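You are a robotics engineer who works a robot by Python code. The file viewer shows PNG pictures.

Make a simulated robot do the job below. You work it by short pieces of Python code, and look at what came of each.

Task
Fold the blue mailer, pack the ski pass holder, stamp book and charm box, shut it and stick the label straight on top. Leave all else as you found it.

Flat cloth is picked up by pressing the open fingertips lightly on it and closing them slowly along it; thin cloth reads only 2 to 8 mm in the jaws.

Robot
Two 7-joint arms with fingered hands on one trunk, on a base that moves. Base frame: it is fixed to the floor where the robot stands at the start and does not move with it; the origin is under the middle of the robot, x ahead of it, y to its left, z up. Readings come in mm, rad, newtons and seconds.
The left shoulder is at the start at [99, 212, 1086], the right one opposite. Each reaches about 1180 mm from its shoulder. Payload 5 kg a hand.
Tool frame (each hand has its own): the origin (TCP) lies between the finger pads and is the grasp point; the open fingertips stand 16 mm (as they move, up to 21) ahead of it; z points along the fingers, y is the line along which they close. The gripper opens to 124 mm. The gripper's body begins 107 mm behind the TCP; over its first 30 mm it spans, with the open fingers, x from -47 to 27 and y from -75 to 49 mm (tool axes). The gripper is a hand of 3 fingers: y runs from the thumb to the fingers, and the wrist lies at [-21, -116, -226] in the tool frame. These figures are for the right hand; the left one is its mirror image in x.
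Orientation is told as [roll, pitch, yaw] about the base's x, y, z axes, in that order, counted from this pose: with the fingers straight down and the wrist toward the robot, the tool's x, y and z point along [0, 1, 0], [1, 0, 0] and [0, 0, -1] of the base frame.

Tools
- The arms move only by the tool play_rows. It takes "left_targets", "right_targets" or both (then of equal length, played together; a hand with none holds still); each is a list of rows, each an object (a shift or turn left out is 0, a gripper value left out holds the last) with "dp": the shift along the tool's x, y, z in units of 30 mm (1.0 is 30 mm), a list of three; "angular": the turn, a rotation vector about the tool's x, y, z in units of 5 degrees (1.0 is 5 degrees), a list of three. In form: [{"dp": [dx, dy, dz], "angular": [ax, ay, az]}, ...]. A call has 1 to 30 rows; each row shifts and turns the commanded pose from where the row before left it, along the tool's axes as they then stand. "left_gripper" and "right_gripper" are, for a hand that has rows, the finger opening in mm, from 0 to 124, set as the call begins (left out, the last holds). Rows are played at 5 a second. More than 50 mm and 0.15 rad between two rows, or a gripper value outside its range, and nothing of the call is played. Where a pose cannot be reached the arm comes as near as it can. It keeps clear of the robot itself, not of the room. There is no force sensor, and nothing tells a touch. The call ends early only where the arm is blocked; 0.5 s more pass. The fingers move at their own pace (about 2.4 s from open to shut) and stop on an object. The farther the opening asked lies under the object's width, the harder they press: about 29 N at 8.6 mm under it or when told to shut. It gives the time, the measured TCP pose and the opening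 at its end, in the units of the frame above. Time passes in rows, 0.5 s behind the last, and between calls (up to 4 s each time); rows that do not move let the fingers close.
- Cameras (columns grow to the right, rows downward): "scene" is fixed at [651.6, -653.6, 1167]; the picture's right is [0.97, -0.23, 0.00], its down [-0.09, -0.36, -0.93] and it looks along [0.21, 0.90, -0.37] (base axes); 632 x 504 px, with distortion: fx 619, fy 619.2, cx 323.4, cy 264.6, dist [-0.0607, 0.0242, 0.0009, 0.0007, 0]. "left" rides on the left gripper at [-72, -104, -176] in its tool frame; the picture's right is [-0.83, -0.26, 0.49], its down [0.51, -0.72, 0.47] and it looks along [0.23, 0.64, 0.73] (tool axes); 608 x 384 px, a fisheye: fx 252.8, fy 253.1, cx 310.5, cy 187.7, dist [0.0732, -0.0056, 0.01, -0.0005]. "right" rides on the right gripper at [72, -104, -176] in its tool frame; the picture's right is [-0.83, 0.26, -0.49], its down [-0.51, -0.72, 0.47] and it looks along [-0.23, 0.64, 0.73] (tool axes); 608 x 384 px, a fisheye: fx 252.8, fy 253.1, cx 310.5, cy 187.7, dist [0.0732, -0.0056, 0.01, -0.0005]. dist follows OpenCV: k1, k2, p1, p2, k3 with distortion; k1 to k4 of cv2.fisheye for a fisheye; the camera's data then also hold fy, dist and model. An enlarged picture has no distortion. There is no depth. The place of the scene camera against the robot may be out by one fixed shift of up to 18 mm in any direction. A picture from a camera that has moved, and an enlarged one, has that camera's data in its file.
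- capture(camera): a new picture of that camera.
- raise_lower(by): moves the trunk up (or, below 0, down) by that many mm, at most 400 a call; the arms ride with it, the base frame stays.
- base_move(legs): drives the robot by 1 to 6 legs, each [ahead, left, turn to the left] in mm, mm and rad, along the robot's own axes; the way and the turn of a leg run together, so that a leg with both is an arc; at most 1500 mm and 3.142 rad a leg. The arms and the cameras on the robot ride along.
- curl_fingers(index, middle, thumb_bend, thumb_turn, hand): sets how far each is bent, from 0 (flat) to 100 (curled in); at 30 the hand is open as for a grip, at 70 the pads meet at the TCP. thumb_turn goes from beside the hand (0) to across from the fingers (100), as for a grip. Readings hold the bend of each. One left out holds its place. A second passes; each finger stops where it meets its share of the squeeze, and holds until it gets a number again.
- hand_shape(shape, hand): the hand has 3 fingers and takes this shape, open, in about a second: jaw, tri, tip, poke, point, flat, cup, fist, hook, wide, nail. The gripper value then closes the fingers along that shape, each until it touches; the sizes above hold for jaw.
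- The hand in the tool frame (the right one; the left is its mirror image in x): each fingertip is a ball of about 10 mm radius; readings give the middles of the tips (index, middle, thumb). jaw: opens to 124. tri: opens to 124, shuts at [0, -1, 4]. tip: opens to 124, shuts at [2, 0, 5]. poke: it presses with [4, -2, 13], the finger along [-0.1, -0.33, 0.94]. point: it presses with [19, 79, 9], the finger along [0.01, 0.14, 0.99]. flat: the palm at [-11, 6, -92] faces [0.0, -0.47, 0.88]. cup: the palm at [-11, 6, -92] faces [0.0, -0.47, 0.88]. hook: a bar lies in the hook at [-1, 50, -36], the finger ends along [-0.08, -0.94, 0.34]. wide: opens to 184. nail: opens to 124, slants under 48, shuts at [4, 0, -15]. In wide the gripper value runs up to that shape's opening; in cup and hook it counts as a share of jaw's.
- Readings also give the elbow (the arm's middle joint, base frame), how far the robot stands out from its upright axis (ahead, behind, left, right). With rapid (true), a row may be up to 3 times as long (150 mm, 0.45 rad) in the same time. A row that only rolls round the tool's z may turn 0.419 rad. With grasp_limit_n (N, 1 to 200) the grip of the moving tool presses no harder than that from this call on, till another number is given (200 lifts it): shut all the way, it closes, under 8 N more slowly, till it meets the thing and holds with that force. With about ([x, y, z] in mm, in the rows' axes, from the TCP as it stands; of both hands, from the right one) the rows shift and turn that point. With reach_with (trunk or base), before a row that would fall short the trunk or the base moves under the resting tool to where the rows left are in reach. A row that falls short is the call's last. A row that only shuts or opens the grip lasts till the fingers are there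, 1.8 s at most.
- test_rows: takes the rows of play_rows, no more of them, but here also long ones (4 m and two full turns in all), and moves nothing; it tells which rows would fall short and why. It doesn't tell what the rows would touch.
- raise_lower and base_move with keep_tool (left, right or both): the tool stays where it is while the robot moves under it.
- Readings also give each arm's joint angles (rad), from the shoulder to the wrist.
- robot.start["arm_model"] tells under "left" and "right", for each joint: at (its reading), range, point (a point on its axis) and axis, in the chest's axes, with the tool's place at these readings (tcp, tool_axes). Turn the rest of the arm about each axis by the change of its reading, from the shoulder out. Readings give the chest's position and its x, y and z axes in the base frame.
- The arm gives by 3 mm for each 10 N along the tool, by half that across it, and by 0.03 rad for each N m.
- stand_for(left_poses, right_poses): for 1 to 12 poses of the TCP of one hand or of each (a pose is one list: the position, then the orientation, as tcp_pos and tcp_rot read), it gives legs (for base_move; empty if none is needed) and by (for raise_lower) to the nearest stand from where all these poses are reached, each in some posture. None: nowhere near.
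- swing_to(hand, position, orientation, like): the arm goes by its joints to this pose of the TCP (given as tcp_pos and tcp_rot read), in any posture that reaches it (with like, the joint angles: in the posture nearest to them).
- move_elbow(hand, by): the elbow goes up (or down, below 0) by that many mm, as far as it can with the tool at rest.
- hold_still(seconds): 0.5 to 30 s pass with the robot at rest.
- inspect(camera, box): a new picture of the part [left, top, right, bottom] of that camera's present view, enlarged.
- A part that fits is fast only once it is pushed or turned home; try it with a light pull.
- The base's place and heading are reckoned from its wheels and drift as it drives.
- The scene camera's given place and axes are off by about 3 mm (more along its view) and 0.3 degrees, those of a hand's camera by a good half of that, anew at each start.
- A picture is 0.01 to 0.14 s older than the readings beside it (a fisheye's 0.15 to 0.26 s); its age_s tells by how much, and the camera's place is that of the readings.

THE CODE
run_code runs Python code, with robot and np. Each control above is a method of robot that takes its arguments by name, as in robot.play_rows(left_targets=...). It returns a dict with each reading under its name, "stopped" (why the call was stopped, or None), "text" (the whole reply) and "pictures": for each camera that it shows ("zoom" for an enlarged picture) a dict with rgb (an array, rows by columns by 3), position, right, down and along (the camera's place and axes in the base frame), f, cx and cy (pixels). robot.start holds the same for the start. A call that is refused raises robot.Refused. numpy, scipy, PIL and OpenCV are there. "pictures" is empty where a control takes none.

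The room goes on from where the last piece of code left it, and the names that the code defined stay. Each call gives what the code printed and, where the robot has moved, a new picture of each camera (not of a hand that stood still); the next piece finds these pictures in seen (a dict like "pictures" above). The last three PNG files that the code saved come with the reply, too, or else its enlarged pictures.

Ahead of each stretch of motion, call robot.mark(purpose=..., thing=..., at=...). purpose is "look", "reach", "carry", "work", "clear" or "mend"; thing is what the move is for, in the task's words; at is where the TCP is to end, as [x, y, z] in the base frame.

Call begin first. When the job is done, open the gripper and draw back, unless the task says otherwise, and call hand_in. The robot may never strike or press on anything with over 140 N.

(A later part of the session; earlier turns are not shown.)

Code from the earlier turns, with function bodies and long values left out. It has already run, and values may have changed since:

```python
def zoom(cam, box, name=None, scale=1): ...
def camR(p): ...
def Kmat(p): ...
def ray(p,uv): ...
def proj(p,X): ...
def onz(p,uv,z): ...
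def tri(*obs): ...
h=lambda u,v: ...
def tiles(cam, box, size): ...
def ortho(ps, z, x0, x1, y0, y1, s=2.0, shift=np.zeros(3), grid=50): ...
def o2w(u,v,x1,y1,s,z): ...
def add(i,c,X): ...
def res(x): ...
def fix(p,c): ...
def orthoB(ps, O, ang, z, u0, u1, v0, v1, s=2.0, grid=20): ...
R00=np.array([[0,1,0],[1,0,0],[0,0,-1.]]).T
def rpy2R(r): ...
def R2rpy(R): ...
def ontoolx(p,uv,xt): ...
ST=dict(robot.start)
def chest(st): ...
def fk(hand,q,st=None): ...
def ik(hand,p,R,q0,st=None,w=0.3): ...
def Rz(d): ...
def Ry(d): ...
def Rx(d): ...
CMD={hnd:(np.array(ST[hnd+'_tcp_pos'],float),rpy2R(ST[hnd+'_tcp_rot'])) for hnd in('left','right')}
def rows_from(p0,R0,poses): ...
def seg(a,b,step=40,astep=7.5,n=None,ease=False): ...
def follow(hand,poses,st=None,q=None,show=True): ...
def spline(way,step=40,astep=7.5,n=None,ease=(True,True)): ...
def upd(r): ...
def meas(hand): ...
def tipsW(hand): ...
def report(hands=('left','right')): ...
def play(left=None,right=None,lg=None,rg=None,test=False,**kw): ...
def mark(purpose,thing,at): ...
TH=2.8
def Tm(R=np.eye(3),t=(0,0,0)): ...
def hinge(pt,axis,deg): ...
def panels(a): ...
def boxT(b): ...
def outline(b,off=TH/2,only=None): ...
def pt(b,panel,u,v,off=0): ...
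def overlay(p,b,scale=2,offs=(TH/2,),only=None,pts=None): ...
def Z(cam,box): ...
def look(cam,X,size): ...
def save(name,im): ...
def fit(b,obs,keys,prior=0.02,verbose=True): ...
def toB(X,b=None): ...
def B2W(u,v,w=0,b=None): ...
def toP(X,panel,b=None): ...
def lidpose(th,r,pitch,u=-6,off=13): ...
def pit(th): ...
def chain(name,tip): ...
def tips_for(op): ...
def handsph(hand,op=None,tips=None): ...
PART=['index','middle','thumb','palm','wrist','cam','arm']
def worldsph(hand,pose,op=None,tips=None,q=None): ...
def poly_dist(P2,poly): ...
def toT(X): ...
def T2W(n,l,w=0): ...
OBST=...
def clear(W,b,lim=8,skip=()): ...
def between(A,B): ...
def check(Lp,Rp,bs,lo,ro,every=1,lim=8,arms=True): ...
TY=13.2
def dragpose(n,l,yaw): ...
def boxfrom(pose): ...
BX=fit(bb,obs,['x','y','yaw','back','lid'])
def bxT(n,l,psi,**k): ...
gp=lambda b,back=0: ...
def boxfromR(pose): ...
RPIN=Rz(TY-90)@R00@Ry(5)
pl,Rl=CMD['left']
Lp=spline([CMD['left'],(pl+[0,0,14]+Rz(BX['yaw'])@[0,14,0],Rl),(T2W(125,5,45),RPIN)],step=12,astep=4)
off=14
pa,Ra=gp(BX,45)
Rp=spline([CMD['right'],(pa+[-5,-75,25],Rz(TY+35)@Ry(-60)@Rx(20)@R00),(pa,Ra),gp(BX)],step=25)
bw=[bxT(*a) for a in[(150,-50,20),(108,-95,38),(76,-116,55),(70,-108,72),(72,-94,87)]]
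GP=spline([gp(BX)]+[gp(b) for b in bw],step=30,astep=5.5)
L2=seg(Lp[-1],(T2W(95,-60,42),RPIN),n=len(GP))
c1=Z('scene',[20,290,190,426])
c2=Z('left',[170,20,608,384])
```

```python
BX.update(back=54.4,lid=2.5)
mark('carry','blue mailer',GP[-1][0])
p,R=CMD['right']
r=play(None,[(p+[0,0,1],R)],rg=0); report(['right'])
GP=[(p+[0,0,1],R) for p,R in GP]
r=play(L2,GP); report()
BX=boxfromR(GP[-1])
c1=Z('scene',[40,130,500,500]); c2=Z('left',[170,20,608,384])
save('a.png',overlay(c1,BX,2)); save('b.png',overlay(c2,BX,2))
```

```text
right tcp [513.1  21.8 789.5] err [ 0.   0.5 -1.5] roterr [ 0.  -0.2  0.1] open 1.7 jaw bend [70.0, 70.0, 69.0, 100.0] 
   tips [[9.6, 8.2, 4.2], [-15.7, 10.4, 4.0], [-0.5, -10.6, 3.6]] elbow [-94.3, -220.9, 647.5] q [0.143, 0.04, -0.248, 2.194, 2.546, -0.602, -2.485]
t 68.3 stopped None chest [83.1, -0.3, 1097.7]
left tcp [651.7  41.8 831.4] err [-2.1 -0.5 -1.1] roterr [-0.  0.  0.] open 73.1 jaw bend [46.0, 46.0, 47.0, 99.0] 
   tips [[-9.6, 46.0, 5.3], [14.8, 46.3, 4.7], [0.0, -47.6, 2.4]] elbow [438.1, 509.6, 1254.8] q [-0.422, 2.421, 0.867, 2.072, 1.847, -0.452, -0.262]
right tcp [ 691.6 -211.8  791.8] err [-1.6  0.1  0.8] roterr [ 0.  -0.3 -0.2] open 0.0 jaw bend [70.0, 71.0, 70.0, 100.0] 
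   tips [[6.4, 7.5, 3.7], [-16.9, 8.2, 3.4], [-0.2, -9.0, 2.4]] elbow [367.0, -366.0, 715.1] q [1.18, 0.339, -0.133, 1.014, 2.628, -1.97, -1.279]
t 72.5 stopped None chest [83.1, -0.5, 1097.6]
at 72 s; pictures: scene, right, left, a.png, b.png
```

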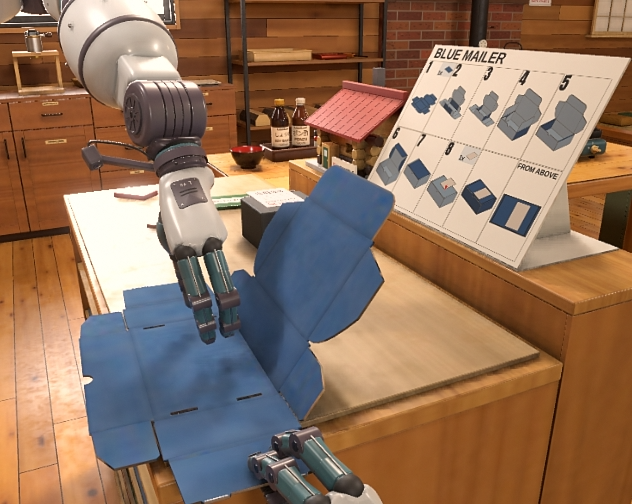

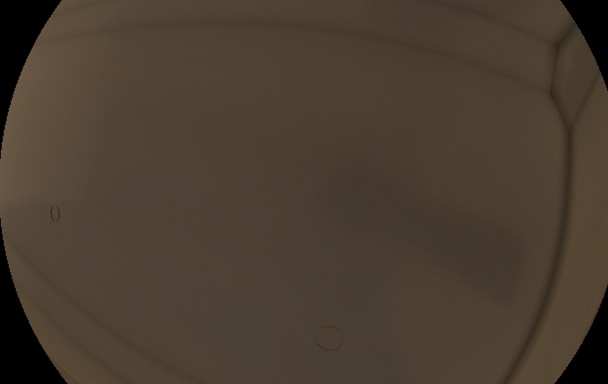

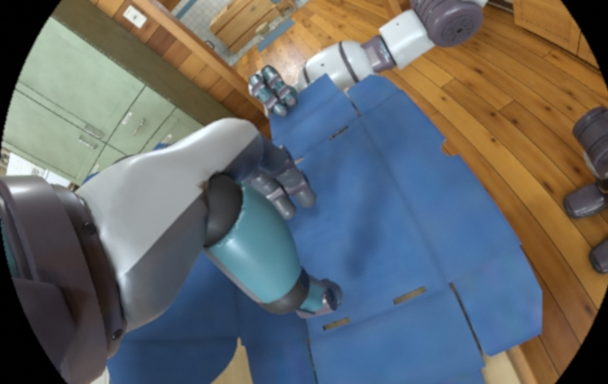

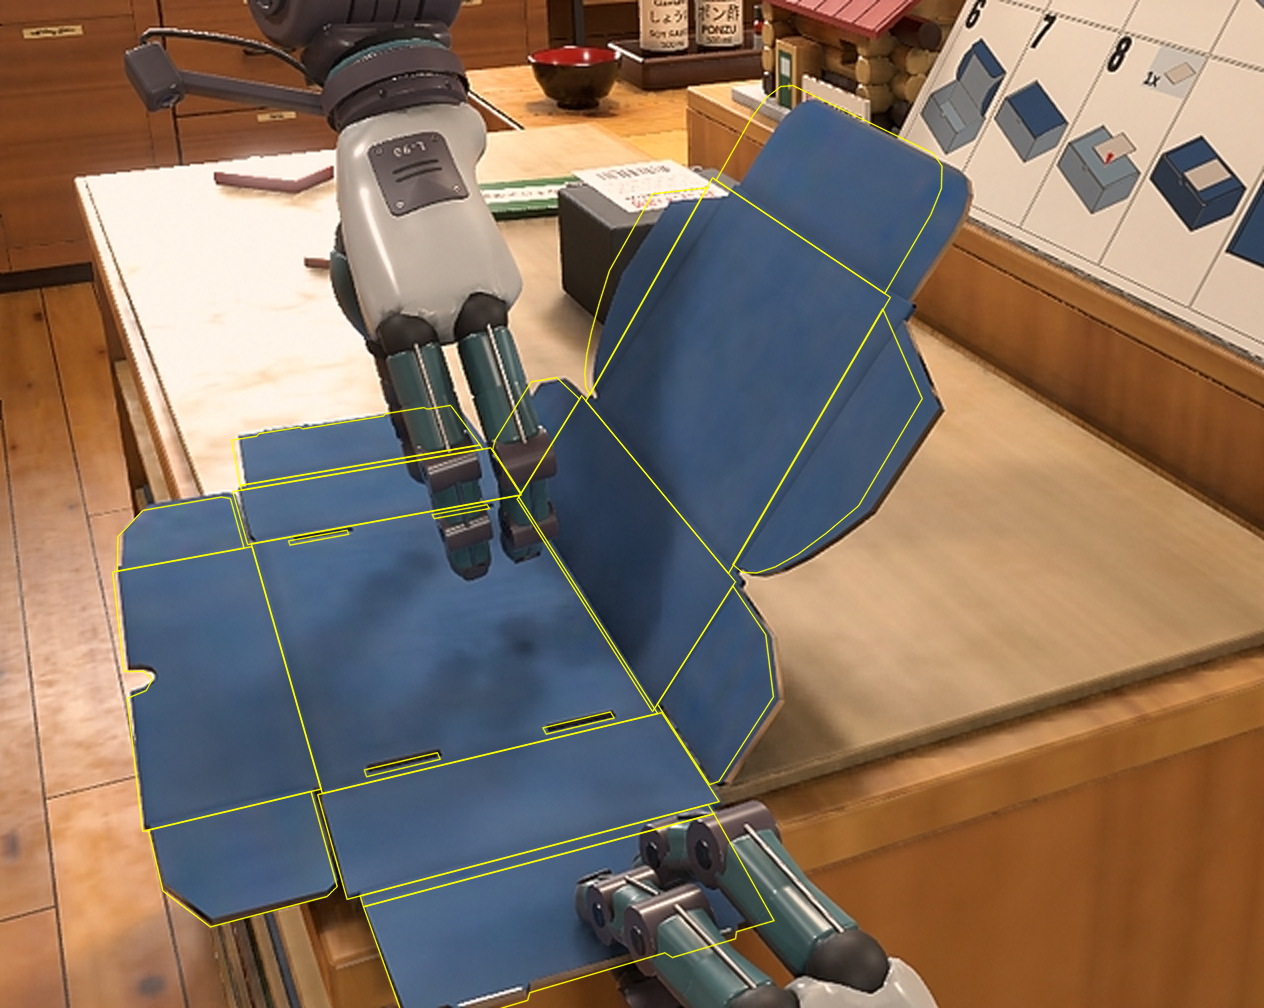

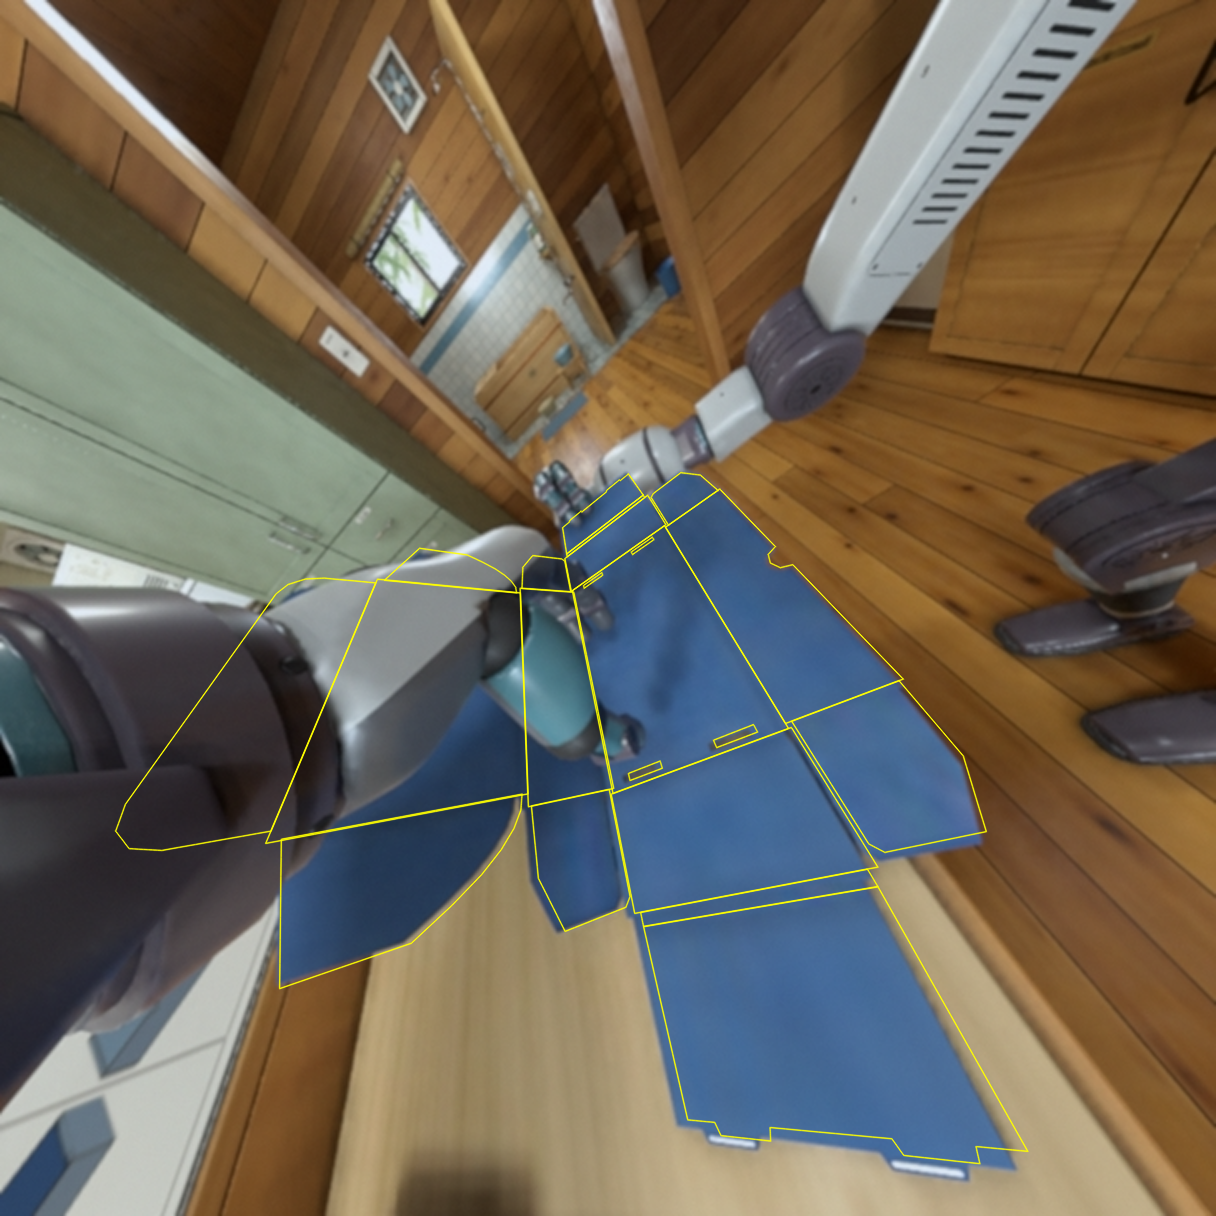

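```python
obs=[(c1,'wR',-151,-233.5,1,(938,409)),(c1,'wR',-151,-187,1,(868,508)),(c1,'beR',-167.3,-111.7,1,(775,697)),(c1,'iL',239,61,1,(235,437)),(c1,'feR',-167.3,111.7,1,(210,918)),(c1,'front',105,129,1,(117,568)),(c1,'front',-105,129,1,(143,826)),(c1,'lid',-97.5,-258,1,(907,300)),(c1,'feL',167.3,111.7,1,(147,504)),
(c2,'iL',239,61,1,(1017,1167)),(c2,'iL',239,-61,1,(678,1126)),(c2,'feL',167.3,111.7,1,(981,841)),(c2,'wL',151,-233.5,1,(280,984)),(c2,'beL',167.3,-111.7,1,(559,933))]
BX=fit(BX,obs,['x','y','z','yaw','back','lid'])
print(toT([BX['x'],BX['y'],0]))
```

```text
{'x': 640.5, 'y': 5.5, 'z': 791.4, 'yaw': 99.6, 'back': 52.4, 'lid': 1.8} res [2.  0.1 0.7 1.8 0.7 0.9 0.6 1.5 1.1 1.1 1.  0.6 0.5 0.2]
[[ 73.7 -92.8   0. ]]
at 72 s; pictures: none, as the robot has not moved
```

```python
ZT=791.2; BX['z']=ZT
OBST.update(mat=((0,455),(-260,775),(770,788.4)))
def RH(az,pd,roll=0):
    # right hand, index on top (roll 0), tool z at azimuth az, pitched down pd; roll 90 = knuckles up
    return Rz(az-90)@Rx(90-pd)@R00@Rz(-roll)
def LH(az,pd,roll=0):
    return Rz(az+90)@Rx(-(90-pd))@R00@Rz(roll)
print(np.round(RH(114.2,0,90)-CMD['right'][1],2))
RPIN=Rz(BX['yaw']-180)@R00@Ry(5)@Rx(-1.6)
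pp=B2W(27,-22,16.3)
Lp=seg(CMD['left'],(pp+[0,0,4],RPIN),n=3)+[(pp+[0,0,-1],RPIN),(pp+[0,0,-6],RPIN)]
print(toB(np.array(ST['left_fingertips'])@RPIN.T+pp))
AZF=BX['yaw']-90+36
def frontpose(th,r=54,u=-28,off=12.5,pd=None):
    t=np.radians(th); v=66+r*np.cos(t)+off*np.sin(t); w=r*np.sin(t)-off*np.cos(t)-1.4
    R=RH(AZF,np.interp(th,[0,45,90,115,135],[6,10,24,36,52]) if pd is None else pd)
    return B2W(u,v,w)-R@np.array([8.4,30,4.6]),R
p,R=CMD['right']
pe,Re=frontpose(-9)
Rp=[CMD['right']]*3+spline([CMD['right'],(p-42*R[:,2],R),(B2W(-275,95,-25),RH(95,3,50)),(B2W(-150,185,-30),RH(60,6,12)),(pe+Rz(BX['yaw'])@[-12,28,-4],Re),(pe,Re)],step=38)
FP=[frontpose(t) for t in[-2,6,16,27,38,49,60,71,82,93,104,114,123,130,134]]
bs=[dict(BX,front=t-1) for t in[0,6,16,27,38,49,60,71,82,93,104,114,123,130,134]]
print(len(Rp))
check(Lp,Rp,BX,74,[0,8,18,28,40],2,lim=12)
check([Lp[-1]],FP,bs,74,40,2)
play(Lp,Rp,test=True); play(None,Rp[3::2]+FP,test=True)
```

```text
[[ 0.  0.  0.]
 [ 0.  0. -0.]
 [ 0. -0.  0.]]
[[-19.1 -12.8  12.9]
 [-19.4 -37.   15.6]
 [ 74.5 -22.3  14. ]]
24
0 L {} R {'iR:index': -1, 'iR:middle': -1, 'iR:thumb': -4} LR (167, 'middle', 'middle') 
2 L {'base:index': 6, 'base:middle': 8, 'base:thumb': 5, 'mat:index': 9, 'mat:middle': 10, 'mat:thumb': 8} R {'iR:index': 8, 'iR:middle': 8, 'iR:thumb': 5} LR (157, 'middle', 'middle') 
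4 L {'base:index': -4, 'base:middle': -2, 'base:thumb': -5, 'mat:index': -1, 'mat:middle': 0, 'mat:thumb': -2, 'counter:index': 8, 'counter:middle': 10, 'counter:thumb': 7} R {} LR (196, 'middle', 'middle') 
6 L {'base:index': -4, 'base:middle': -2, 'base:thumb': -5, 'mat:index': -1, 'mat:middle': 0, 'mat:thumb': -2, 'counter:index': 8, 'counter:middle': 10, 'counter:thumb': 7} R {} LR (211, 'middle', 'middle') 
8 L {'base:index': -4, 'base:middle': -2, 'base:thumb': -5, 'mat:index': -1, 'mat:middle': 0, 'mat:thumb': -2, 'counter:index': 8, 'counter:middle': 10, 'counter:thumb': 7} R {} LR (224, 'middle', 'middle') 
10 L {'base:index': -4, 'base:middle': -2, 'base:thumb': -5, 'mat:index': -1, 'mat:middle': 0, 'mat:thumb': -2, 'counter:index': 8, 'counter:middle': 10, 'counter:thumb': 7} R {} LR (238, 'middle', 'middle') 
12 L {'base:index': -4, 'base:middle': -2, 'base:thumb': -5, 'mat:index': -1, 'mat:middle': 0, 'mat:thumb': -2, 'counter:index': 8, 'counter:middle': 10, 'counter:thumb': 7} R {} LR (241, 'index', 'middle') 
14 L {'base:index': -4, 'base:middle': -2, 'base:thumb': -5, 'mat:index': -1, 'mat:middle': 0, 'mat:thumb': -2, 'counter:index': 8, 'counter:middle': 10, 'counter:thumb': 7} R {} LR (233, 'index', 'index') 
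16 L {'base:index': -4, 'base:middle': -2, 'base:thumb': -5, 'mat:index': -1, 'mat:middle': 0, 'mat:thumb': -2, 'counter:index': 8, 'counter:middle': 10, 'counter:thumb': 7} R {} LR (218, 'index', 'index') 
18 L {'base:index': -4, 'base:middle': -2, 'base:thumb': -5, 'mat:index': -1, 'mat:middle': 0, 'mat:thumb': -2, 'counter:index': 8, 'counter:middle': 10, 'counter:thumb': 7} R {} LR (192, 'index', 'index') 
20 L {'base:index': -4, 'base:middle': -2, 'base:thumb': -5, 'mat:index': -1, 'mat:middle': 0, 'mat:thumb': -2, 'counter:index': 8, 'counter:middle': 10, 'counter:thumb': 7} R {} LR (157, 'index', 'index') 
22 L {'base:index': -4, 'base:middle': -2, 'base:thumb': -5, 'mat:index': -1, 'mat:middle': 0, 'mat:thumb': -2, 'counter:index': 8, 'counter:middle': 10, 'counter:thumb': 7} R {'front:index': 10} LR (126, 'index', 'index') 
23 L {'base:index': -4, 'base:middle': -2, 'base:thumb': -5, 'mat:index': -1, 'mat:middle': 0, 'mat:thumb': -2, 'counter:index': 8, 'counter:middle': 10, 'counter:thumb': 7} R {'front:index': 6} LR (114, 'index', 'index') 
ql [-0.48, 2.44, 0.86, 2.03, 1.93, -0.4, -0.43] [ 452.7  500.2 1233.2] qr [0.05, 0.18, -0.41, 2.46, 2.41, 0.46, -1.02] [-131.5 -284.8  671.4]
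0 L {'base:index': -4, 'base:middle': -2, 'base:thumb': -5, 'mat:index': -1, 'mat:middle': 0, 'mat:thumb': -2, 'counter:thumb': 7} R {'front:index': -1} LR (115, 'index', 'index') 
2 L {'base:index': -4, 'base:middle': -2, 'base:thumb': -5, 'mat:index': -1, 'mat:middle': 0, 'mat:thumb': -2, 'counter:thumb': 7} R {'front:index': -1} LR (114, 'index', 'index') ikerr 0 3
4 L {'base:index': -4, 'base:middle': -2, 'base:thumb': -5, 'mat:index': -1, 'mat:middle': 0, 'mat:thumb': -2, 'counter:thumb': 7} R {'front:index': 0} LR (107, 'index', 'index') ikerr 0 17
6 L {'base:index': -4, 'base:middle': -2, 'base:thumb': -5, 'mat:index': -1, 'mat:middle': 0, 'mat:thumb': -2, 'counter:thumb': 7} R {'front:index': 0} LR (93, 'index', 'index') ikerr 0 34
8 L {'base:index': -4, 'base:middle': -2, 'base:thumb': -5, 'mat:index': -1, 'mat:middle': 0, 'mat:thumb': -2, 'counter:thumb': 7} R {'front:index': 0} LR (74, 'index', 'index') ikerr 0 46
10 L {'base:index': -4, 'base:middle': -2, 'base:thumb': -5, 'mat:index': -1, 'mat:middle': 0, 'mat:thumb': -2, 'counter:thumb': 7} R {'front:index': 0, 'front:middle': 4} LR (53, 'index', 'index') ikerr 0 48
12 L {'base:index': -4, 'base:middle': -2, 'base:thumb': -5, 'mat:index': -1, 'mat:middle': 0, 'mat:thumb': -2, 'counter:thumb': 7} R {'front:index': 0, 'front:middle': 1} LR (35, 'index', 'index') ikerr 0 30
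14 L {'base:index': -4, 'base:middle': -2, 'base:thumb': -5, 'mat:index': -1, 'mat:middle': 0, 'mat:thumb': -2, 'counter:thumb': 7} R {'front:index': 0, 'front:middle': 0} LR (26, 'index', 'index') ikerr 0 9
ql [-0.48, 2.44, 0.86, 2.03, 1.93, -0.4, -0.43] [ 452.7  500.3 1232.9] qr [0.61, -0.4, -0.41, 2.51, 2.49, 1.66, -2.27] [124.1 -12.1 650.4]
every row is in reach
left fingertips at the last pose, as now bent (base frame): [[656.0, -10.0, 797.0], [680.0, -7.0, 799.0], [649.0, 84.0, 797.0]]
right fingertips at the last pose, as now bent (base frame): [[513.0, -27.0, 766.0], [511.0, -29.0, 744.0], [499.0, -16.0, 759.0]]
right hand would fall short: row 14, 15, 16, 17, 18, 19, 20, 21, 22, 23, 24, 25, 26 (row 14: joint 4 at its end (1 is at the shoulder); short by 3.0 mm and 0.0 rad; the last pose is in reach with the trunk moved by 50.0 mm; with reach_with the robot looks for a place from which the rows are in reach)
right fingertips at the last pose, as now bent (base frame): [[590.0, -14.0, 836.0], [578.0, -27.0, 822.0], [574.0, -7.0, 832.0]]
at 72 s; pictures: scene
```

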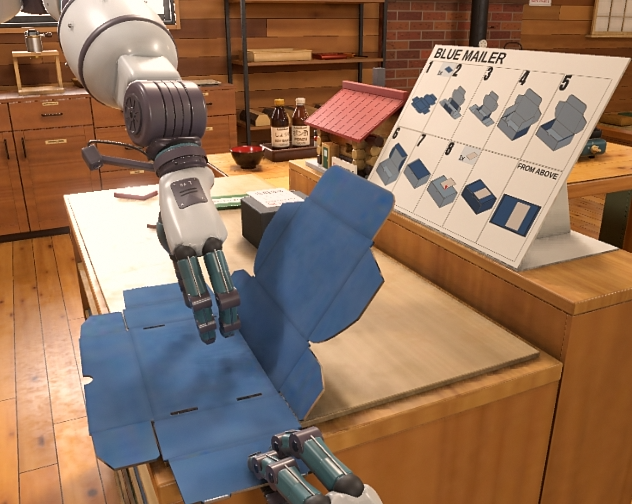

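```python
def mind(W,b,names):
    T=boxT(b); PP=panels(b); best=(1e9,None,None)
    for k in names:
        M,poly=PP[k]; Ti=np.linalg.inv(T@M); Y=W[:,:3]@Ti[:3,:3].T+Ti[:3,3]
        d=np.hypot(poly_dist(Y[:,:2],poly),Y[:,2])-TH/2-W[:,3]; i=d.argmin()
        if d[i]<best[0]: best=(d[i],k+':'+PART[int(W[i,4])],Y[i])
    return best
def touch(hand,R,op,ref,b,panel,u,v,names=None,side=-1,extra=0,tips=None):
    # hand with tool point ref over panel point (u,v), moved along the panel's normal until it just touches
    M=boxT(b)@panels(b)[panel][0]; nrm=M[:3,2]*side; base=pt(b,panel,u,v)-R@np.array(ref,float)
    s=70.
    for _ in range(40):
        d=mind(worldsph(hand,(base+s*nrm,R),op,tips),b,names or [panel])
        if abs(d[0])<0.1: break
        s-=d[0]
    return (base+(s+extra)*nrm,R),d
AZF=BX['yaw']-90+42
FP=[];bs=[]
for th in[0,8,17,27,38,49,60,71,82,93,104,114,123,130,135]:
    b=dict(BX,front=th); R=RH(AZF,np.interp(th,[0,45,90,115,135],[-4,2,20,36,50]),np.interp(th,[0,60,135],[75,72,66]))
    pz,d=touch('right',R,40,(-16,30,5),b,'front',-28,66+np.interp(th,[0,40,90],[46,48,51]),['front','feR']); FP.append(pz); bs.append(b); print(th,d[1],d[2],end=';')
pe,Re=FP[0]; pe=pe+[0,0,-8]
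p,R=CMD['right']
Rp=[CMD['right']]*3+spline([CMD['right'],(p-42*R[:,2],R),(B2W(-272,95,-35),RH(90,-2,84)),(B2W(-150,170,-52),RH(64,-4,77)),(pe+Rz(BX['yaw'])@[-22,24,-2],Re),(pe,Re)],step=38)
print(len(Rp))
check([Lp[-1]],Rp,BX,74,[0,8,18,28,40],2,lim=-100,arms=False)
for i,pz in enumerate(Rp): print(i,clear(worldsph('right',pz,[0,8,18,28,40][min(i,4)]),BX,12),end=' ')
print()
for b,pz in zip(bs,FP): print(b['front'],clear(worldsph('right',pz,40),b,6),between(worldsph('right',pz,40),worldsph('left',Lp[-1],74)))
play(None,Rp[3:]+FP,test=True) if len(Rp)+12<=30 else play(None,Rp[3::2]+[Rp[-1]]+FP,test=True)
```

```text
0 front:middle [-57.6 134.9 -11.1];8 front:middle [-49.1 129.9 -12.2];17 front:middle [-48.9 132.6 -11.8];27 front:middle [-40.5 126.7 -11.9];38 front:middle [-40.3 129.  -11.9];49 front:middle [-40.  131.  -11.7];60 front:middle [-39.2 132.8 -11.3];71 front:middle [-35.  128.1 -11.9];82 front:middle [-34.4 129.2 -11.9];93 front:middle [-27.9 116.9 -11.9];104 front:middle [-27.9 116.9 -11.9];114 front:middle [-27.9 116.9 -11.9];123 front:middle [-27.9 117.  -11.9];130 front:middle [-27.9 117.  -11.9];135 front:middle [-27.9 117.  -11.9];18
0 L {} R {} LR (157, 'middle', 'middle') 
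2 L {} R {} LR (155, 'middle', 'middle') 
4 L {} R {} LR (198, 'middle', 'middle') 
6 L {} R {} LR (220, 'middle', 'middle') 
8 L {} R {} LR (242, 'index', 'middle') 
10 L {} R {} LR (225, 'index', 'middle') 
12 L {} R {} LR (193, 'index', 'middle') 
14 L {} R {} LR (156, 'index', 'middle') 
16 L {} R {} LR (125, 'index', 'middle') 
17 L {} R {} LR (114, 'index', 'middle') 
0 {'iR:index': -1, 'iR:middle': -1, 'iR:thumb': -4} 1 {'iR:index': 3, 'iR:middle': 3, 'iR:thumb': 0} 2 {'iR:index': 8, 'iR:middle': 8, 'iR:thumb': 5} 3 {'iR:thumb': 10} 4 {} 5 {} 6 {} 7 {} 8 {} 9 {} 10 {} 11 {} 12 {} 13 {} 14 {} 15 {} 16 {} 17 {'front:middle': 7} 
0 {'front:middle': 0} (112, 'middle', 'index')
8 {'front:middle': 0} (112, 'middle', 'index')
17 {'front:middle': 0} (113, 'middle', 'index')
27 {'front:middle': 0} (111, 'middle', 'index')
38 {'front:middle': 0} (108, 'middle', 'index')
49 {'front:middle': 0} (102, 'middle', 'index')
60 {'front:middle': 0} (94, 'middle', 'index')
71 {'front:middle': 0} (84, 'middle', 'index')
82 {'front:middle': 0} (73, 'middle', 'index')
93 {'front:middle': 0} (63, 'middle', 'index')
104 {'front:middle': 0} (52, 'middle', 'index')
114 {'front:middle': 0} (42, 'middle', 'index')
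123 {'front:middle': 0} (32, 'middle', 'index')
130 {'front:middle': 0} (25, 'middle', 'index')
135 {'front:middle': 0} (20, 'middle', 'index')
right hand would fall short: row 29 (row 29: joint 4, 5 at its end (1 is at the shoulder); short by 4.0 mm and 0.087 rad; the last pose is in reach with the trunk moved by 50.0 mm; with reach_with the robot looks for a place from which the rows are in reach)
right fingertips at the last pose, as now bent (base frame): [[578.0, -18.0, 827.0], [590.0, -35.0, 822.0], [569.0, -29.0, 816.0]]
at 72 s; pictures: scene
```

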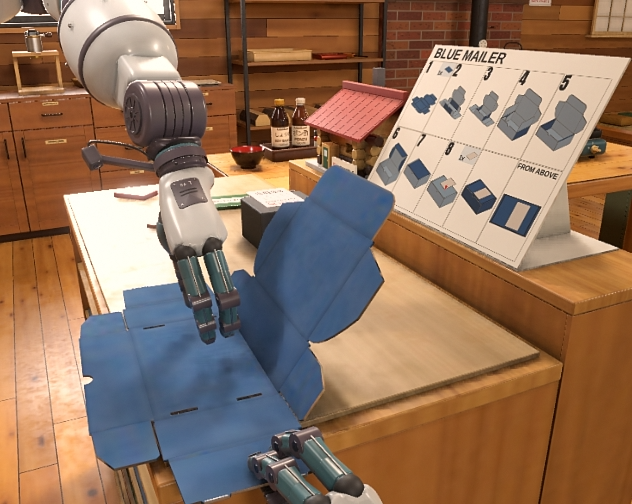

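```python
FP=[];bs=[]
for th in[0,8,17,27,38,49,60,71,82,93,104,114,123,130,135]:
    b=dict(BX,front=th); R=RH(AZF,np.interp(th,[0,45,90,115,135],[-4,2,18,30,40]),np.interp(th,[0,60,135],[75,75,78]))
    pz,d=touch('right',R,40,(-16,30,5),b,'front',-28,66+np.interp(th,[0,40,90],[46,48,51]),['front','feR']); FP.append(pz); bs.append(b)
for b,pz in list(zip(bs,FP))[8:]: print(b['front'],clear(worldsph('right',pz,40),b,10),between(worldsph('right',pz,40),worldsph('left',Lp[-1],74)))
play(None,Rp[3:]+FP,test=True)
mark('work','blue mailer',Lp[-1][0])
r=play(Lp); report(['left'])
mark('reach','blue mailer',Rp[-1][0])
r=play(None,Rp[1:],rg=40); report()
c1=Z('scene',[40,250,340,500]); save('a.png',overlay(c1,BX,2,pts=tipsW('right')))
```

```text
82 {'front:middle': 0} (73, 'middle', 'index')
93 {'front:middle': 0} (63, 'middle', 'index')
104 {'front:middle': 0} (53, 'middle', 'index')
114 {'front:middle': 0, 'counter:thumb': 8} (44, 'middle', 'index')
123 {'front:middle': 0, 'mat:thumb': 9, 'counter:thumb': 5} (35, 'middle', 'index')
130 {'base:thumb': 9, 'front:middle': 0, 'front:thumb': 9, 'mat:thumb': 5, 'counter:thumb': 4} (29, 'middle', 'index')
135 {'base:thumb': 7, 'front:middle': 0, 'front:thumb': 7, 'mat:thumb': 3, 'counter:thumb': 3} (24, 'middle', 'index')
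every row is in reach
right fingertips at the last pose, as now bent (base frame): [[579.0, -21.0, 821.0], [594.0, -37.0, 818.0], [574.0, -33.0, 808.0]]
left tcp [657.1  35.  807.4] err [-0.6 -0.8  5.9] roterr [0.9 0.1 0.1] open 72.8 jaw bend [46.0, 46.0, 47.0, 100.0] 
   tips [[-9.6, 46.0, 5.3], [14.8, 46.3, 4.7], [0.8, -48.2, 2.9]] elbow [451.1, 503.5, 1224.3] q [-0.506, 2.423, 0.904, 2.035, 1.881, -0.45, -0.386]
t 74.0 stopped None chest [81.4, 0.1, 1098.6]
left tcp [657.   35.3 807.3] err [-0.7 -0.5  5.8] roterr [0.8 0.1 0.2] open 71.0 jaw bend [47.0, 47.0, 48.0, 100.0] 
   tips [[-7.6, 45.0, 5.0], [14.9, 46.2, 4.8], [0.8, -48.2, 2.9]] elbow [451.1, 503.5, 1224.3] q [-0.508, 2.421, 0.904, 2.035, 1.883, -0.45, -0.387]
right tcp [514.6 -27.9 721.8] err [ 0.   1.  -1.3] roterr [-0.1 -0.   0.1] open 37.0 jaw bend [57.0, 57.0, 58.0, 100.0] 
   tips [[8.2, 29.6, 5.3], [-15.2, 30.2, 4.6], [-0.1, -30.7, 4.3]] elbow [-66.0, -219.4, 635.3] q [0.201, 0.017, -0.054, 1.97, 2.519, -0.927, -1.957]
t 79.9 stopped None chest [81.7, 0.8, 1099.0]
at 80 s; pictures: scene, right, left, a.png
```

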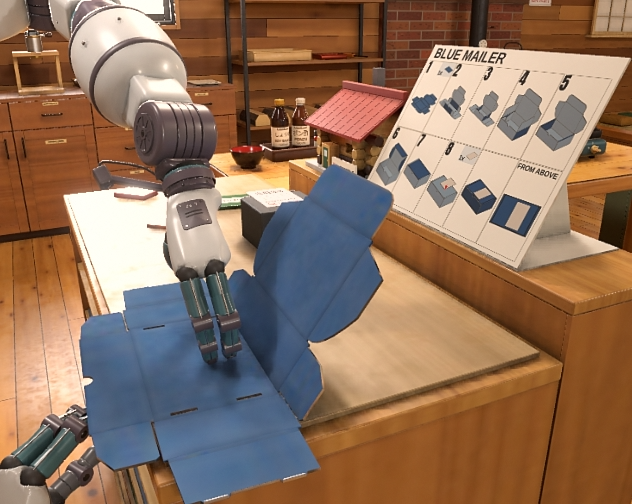

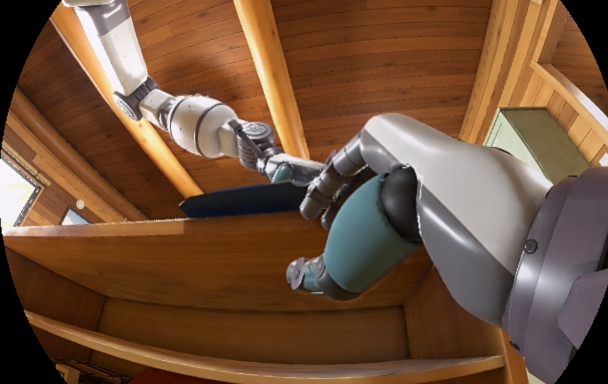

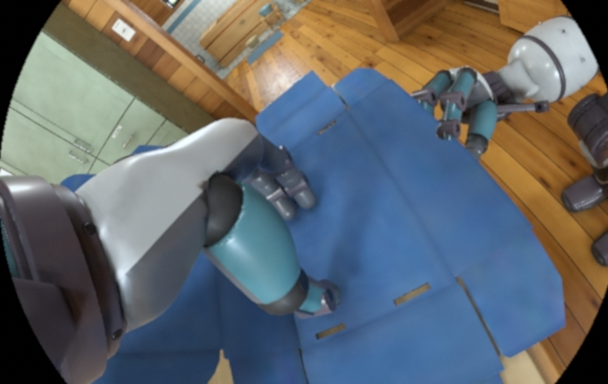

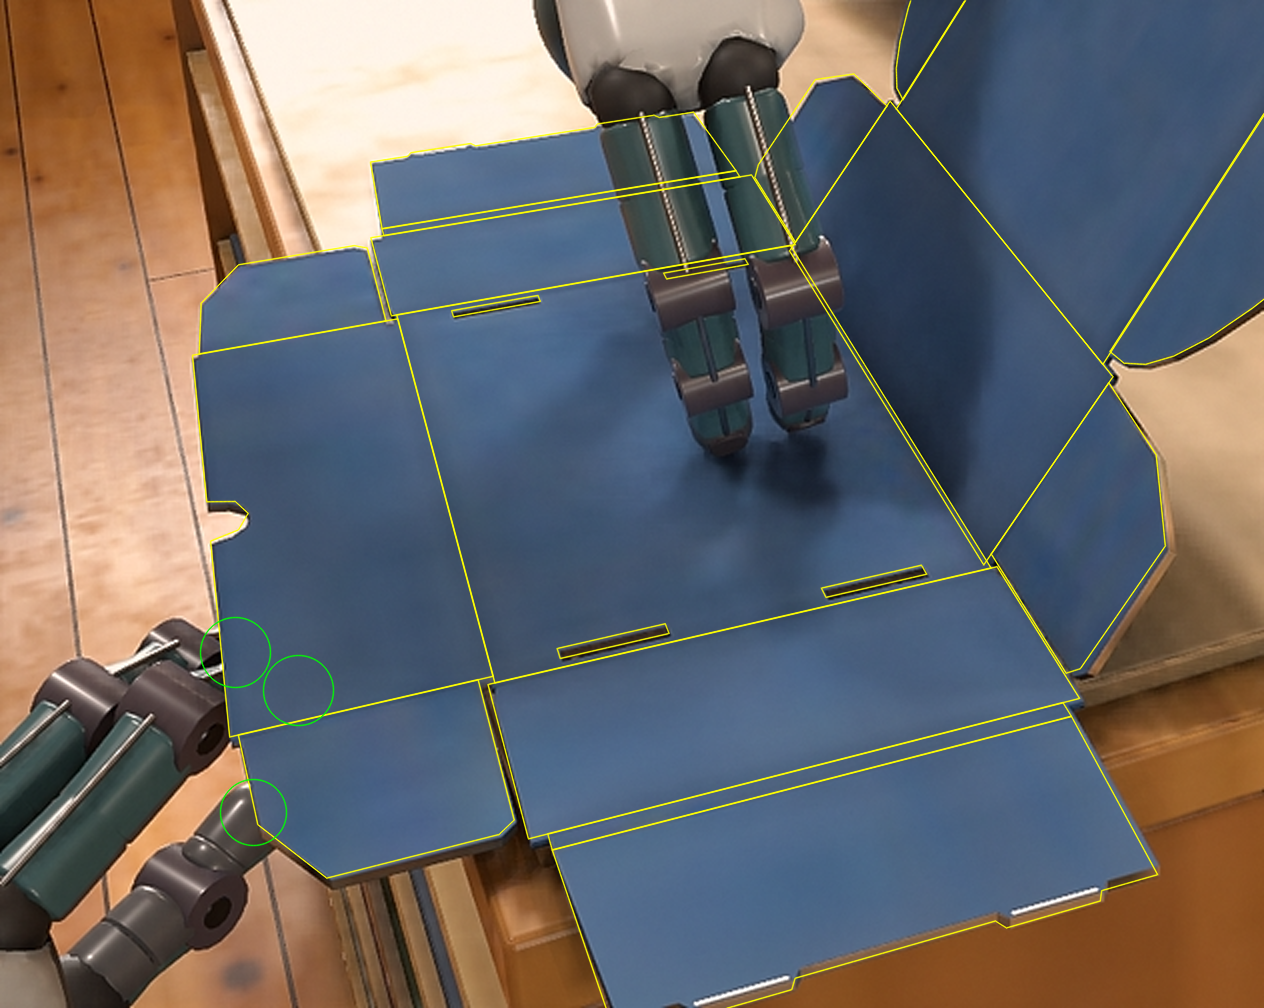

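```python
FP=[];bs=[]
for th in[-2,6,16,27,38,49,60,71,82,93,104,114,123,130,134]:
    b=dict(BX,front=th); R=RH(AZF,np.interp(th,[0,45,90,115,135],[-4,2,18,30,40]),np.interp(th,[0,60,135],[75,75,78]))
    pz,d=touch('right',R,22,(-16,21,5),b,'front',-28,66+np.interp(th,[0,40,90],[42,45,51]),['front','feR']); FP.append(pz); bs.append(b)
for b,pz in list(zip(bs,FP))[::2]: print(b['front'],clear(worldsph('right',pz,22),b,8))
play(None,FP,test=True)
mark('work','blue mailer',FP[-1][0])
r=play(None,FP,rg=22); report()
BX['front']=130
c1=Z('scene',[40,250,340,500]); save('a.png',overlay(c1,BX,2,pts=tipsW('right')))
```

```text
-2 {'front:middle': 0}
16 {'front:middle': 0}
38 {'front:middle': 0}
60 {'front:middle': 0}
82 {'front:middle': 0}
104 {'front:middle': 0}
123 {'front:middle': 0}
134 {'base:thumb': 7, 'front:middle': 0, 'front:thumb': 6, 'mat:thumb': 8}
every row is in reach
right fingertips at the last pose, as now bent (base frame): [[594.0, -8.0, 845.0], [610.0, -25.0, 841.0], [566.0, -37.0, 798.0]]
left tcp [656.8  37.9 807.6] err [-0.9  2.1  6.1] roterr [ 0.8 -0.1 -0.2] open 74.6 jaw bend [47.0, 46.0, 45.0, 99.0] 
   tips [[-9.0, 45.9, 4.6], [15.2, 46.8, 4.5], [-0.3, -47.7, 3.7]] elbow [451.8, 505.5, 1224.0] q [-0.508, 2.423, 0.908, 2.032, 1.885, -0.456, -0.396]
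right tcp [577.5 -25.2 832.1] err [-4.   2.6  7.2] roterr [ 0.2 -1.5  0.9] open 24.5 jaw bend [63.0, 54.0, 62.0, 100.0] 
   tips [[7.4, 19.9, 5.0], [-14.8, 32.9, 8.5], [-0.8, -22.4, 4.3]] elbow [238.3, -626.2, 886.5] q [1.173, 1.107, -1.054, 2.44, 2.684, 0.424, -1.564]
t 83.5 stopped None chest [80.5, 1.6, 1097.7]
at 84 s; pictures: scene, right, left, a.png
```

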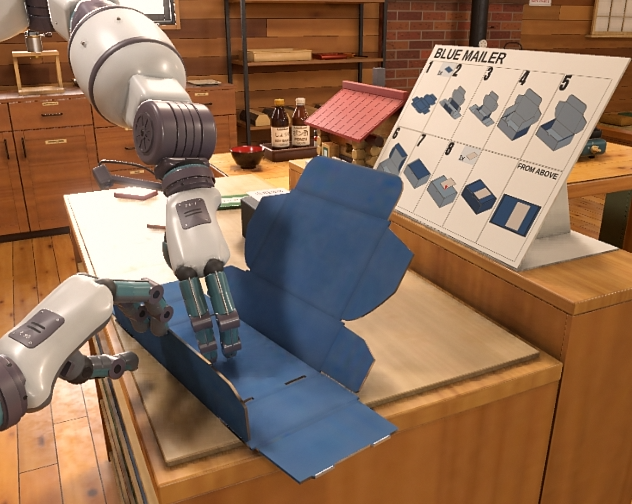

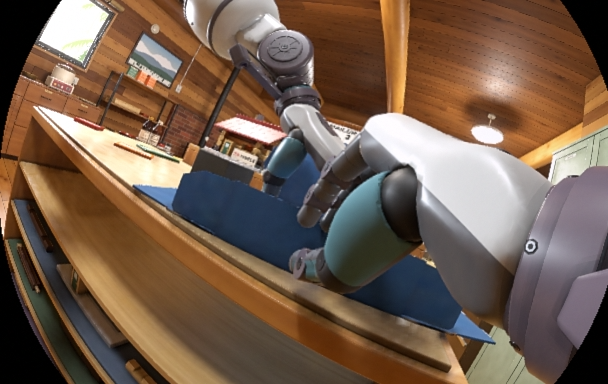

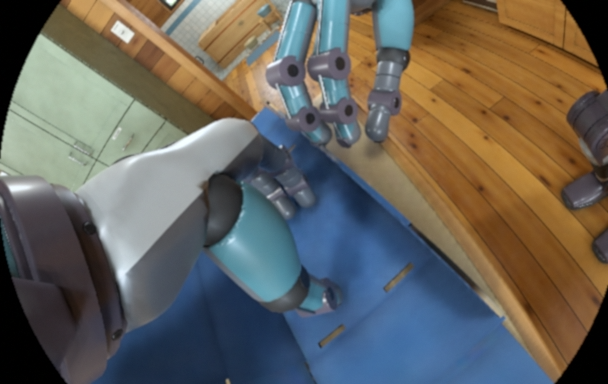

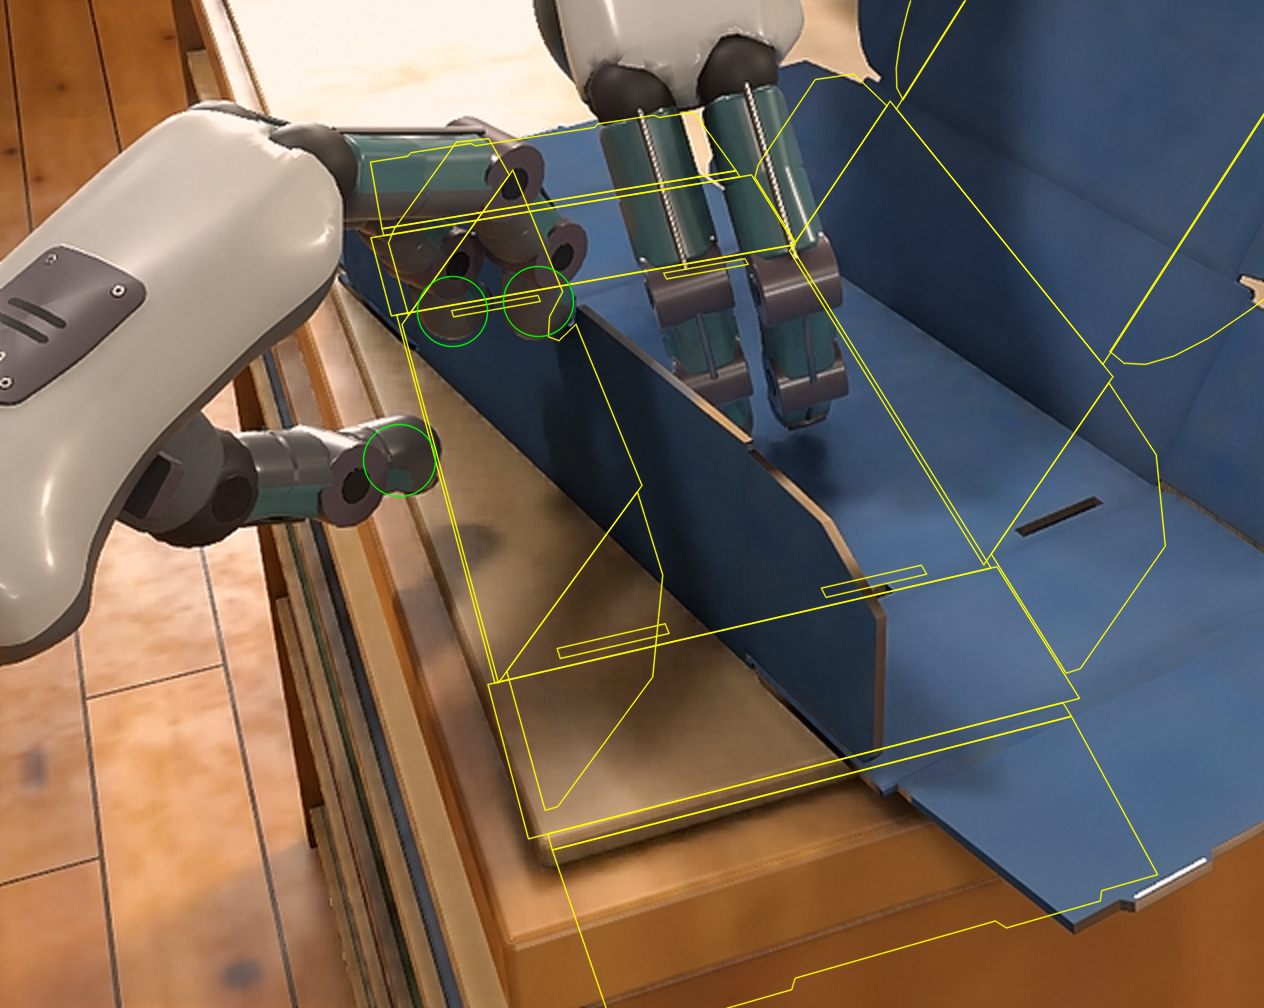

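```python
c1=Z('scene',[100,140,430,500]); c2=Z('left',[240,70,520,384]); c3=Z('scene',[120,270,200,334])
bb=dict(BX); bb.update(x=675,y=15,yaw=118,front=92)
save('a.png',overlay(c1,bb,2)); save('b.png',overlay(c2,bb,2)); save('c.png',overlay(c3,None,1.5))
```

```text
at 85 s; pictures: a.png, b.png, c.png
```

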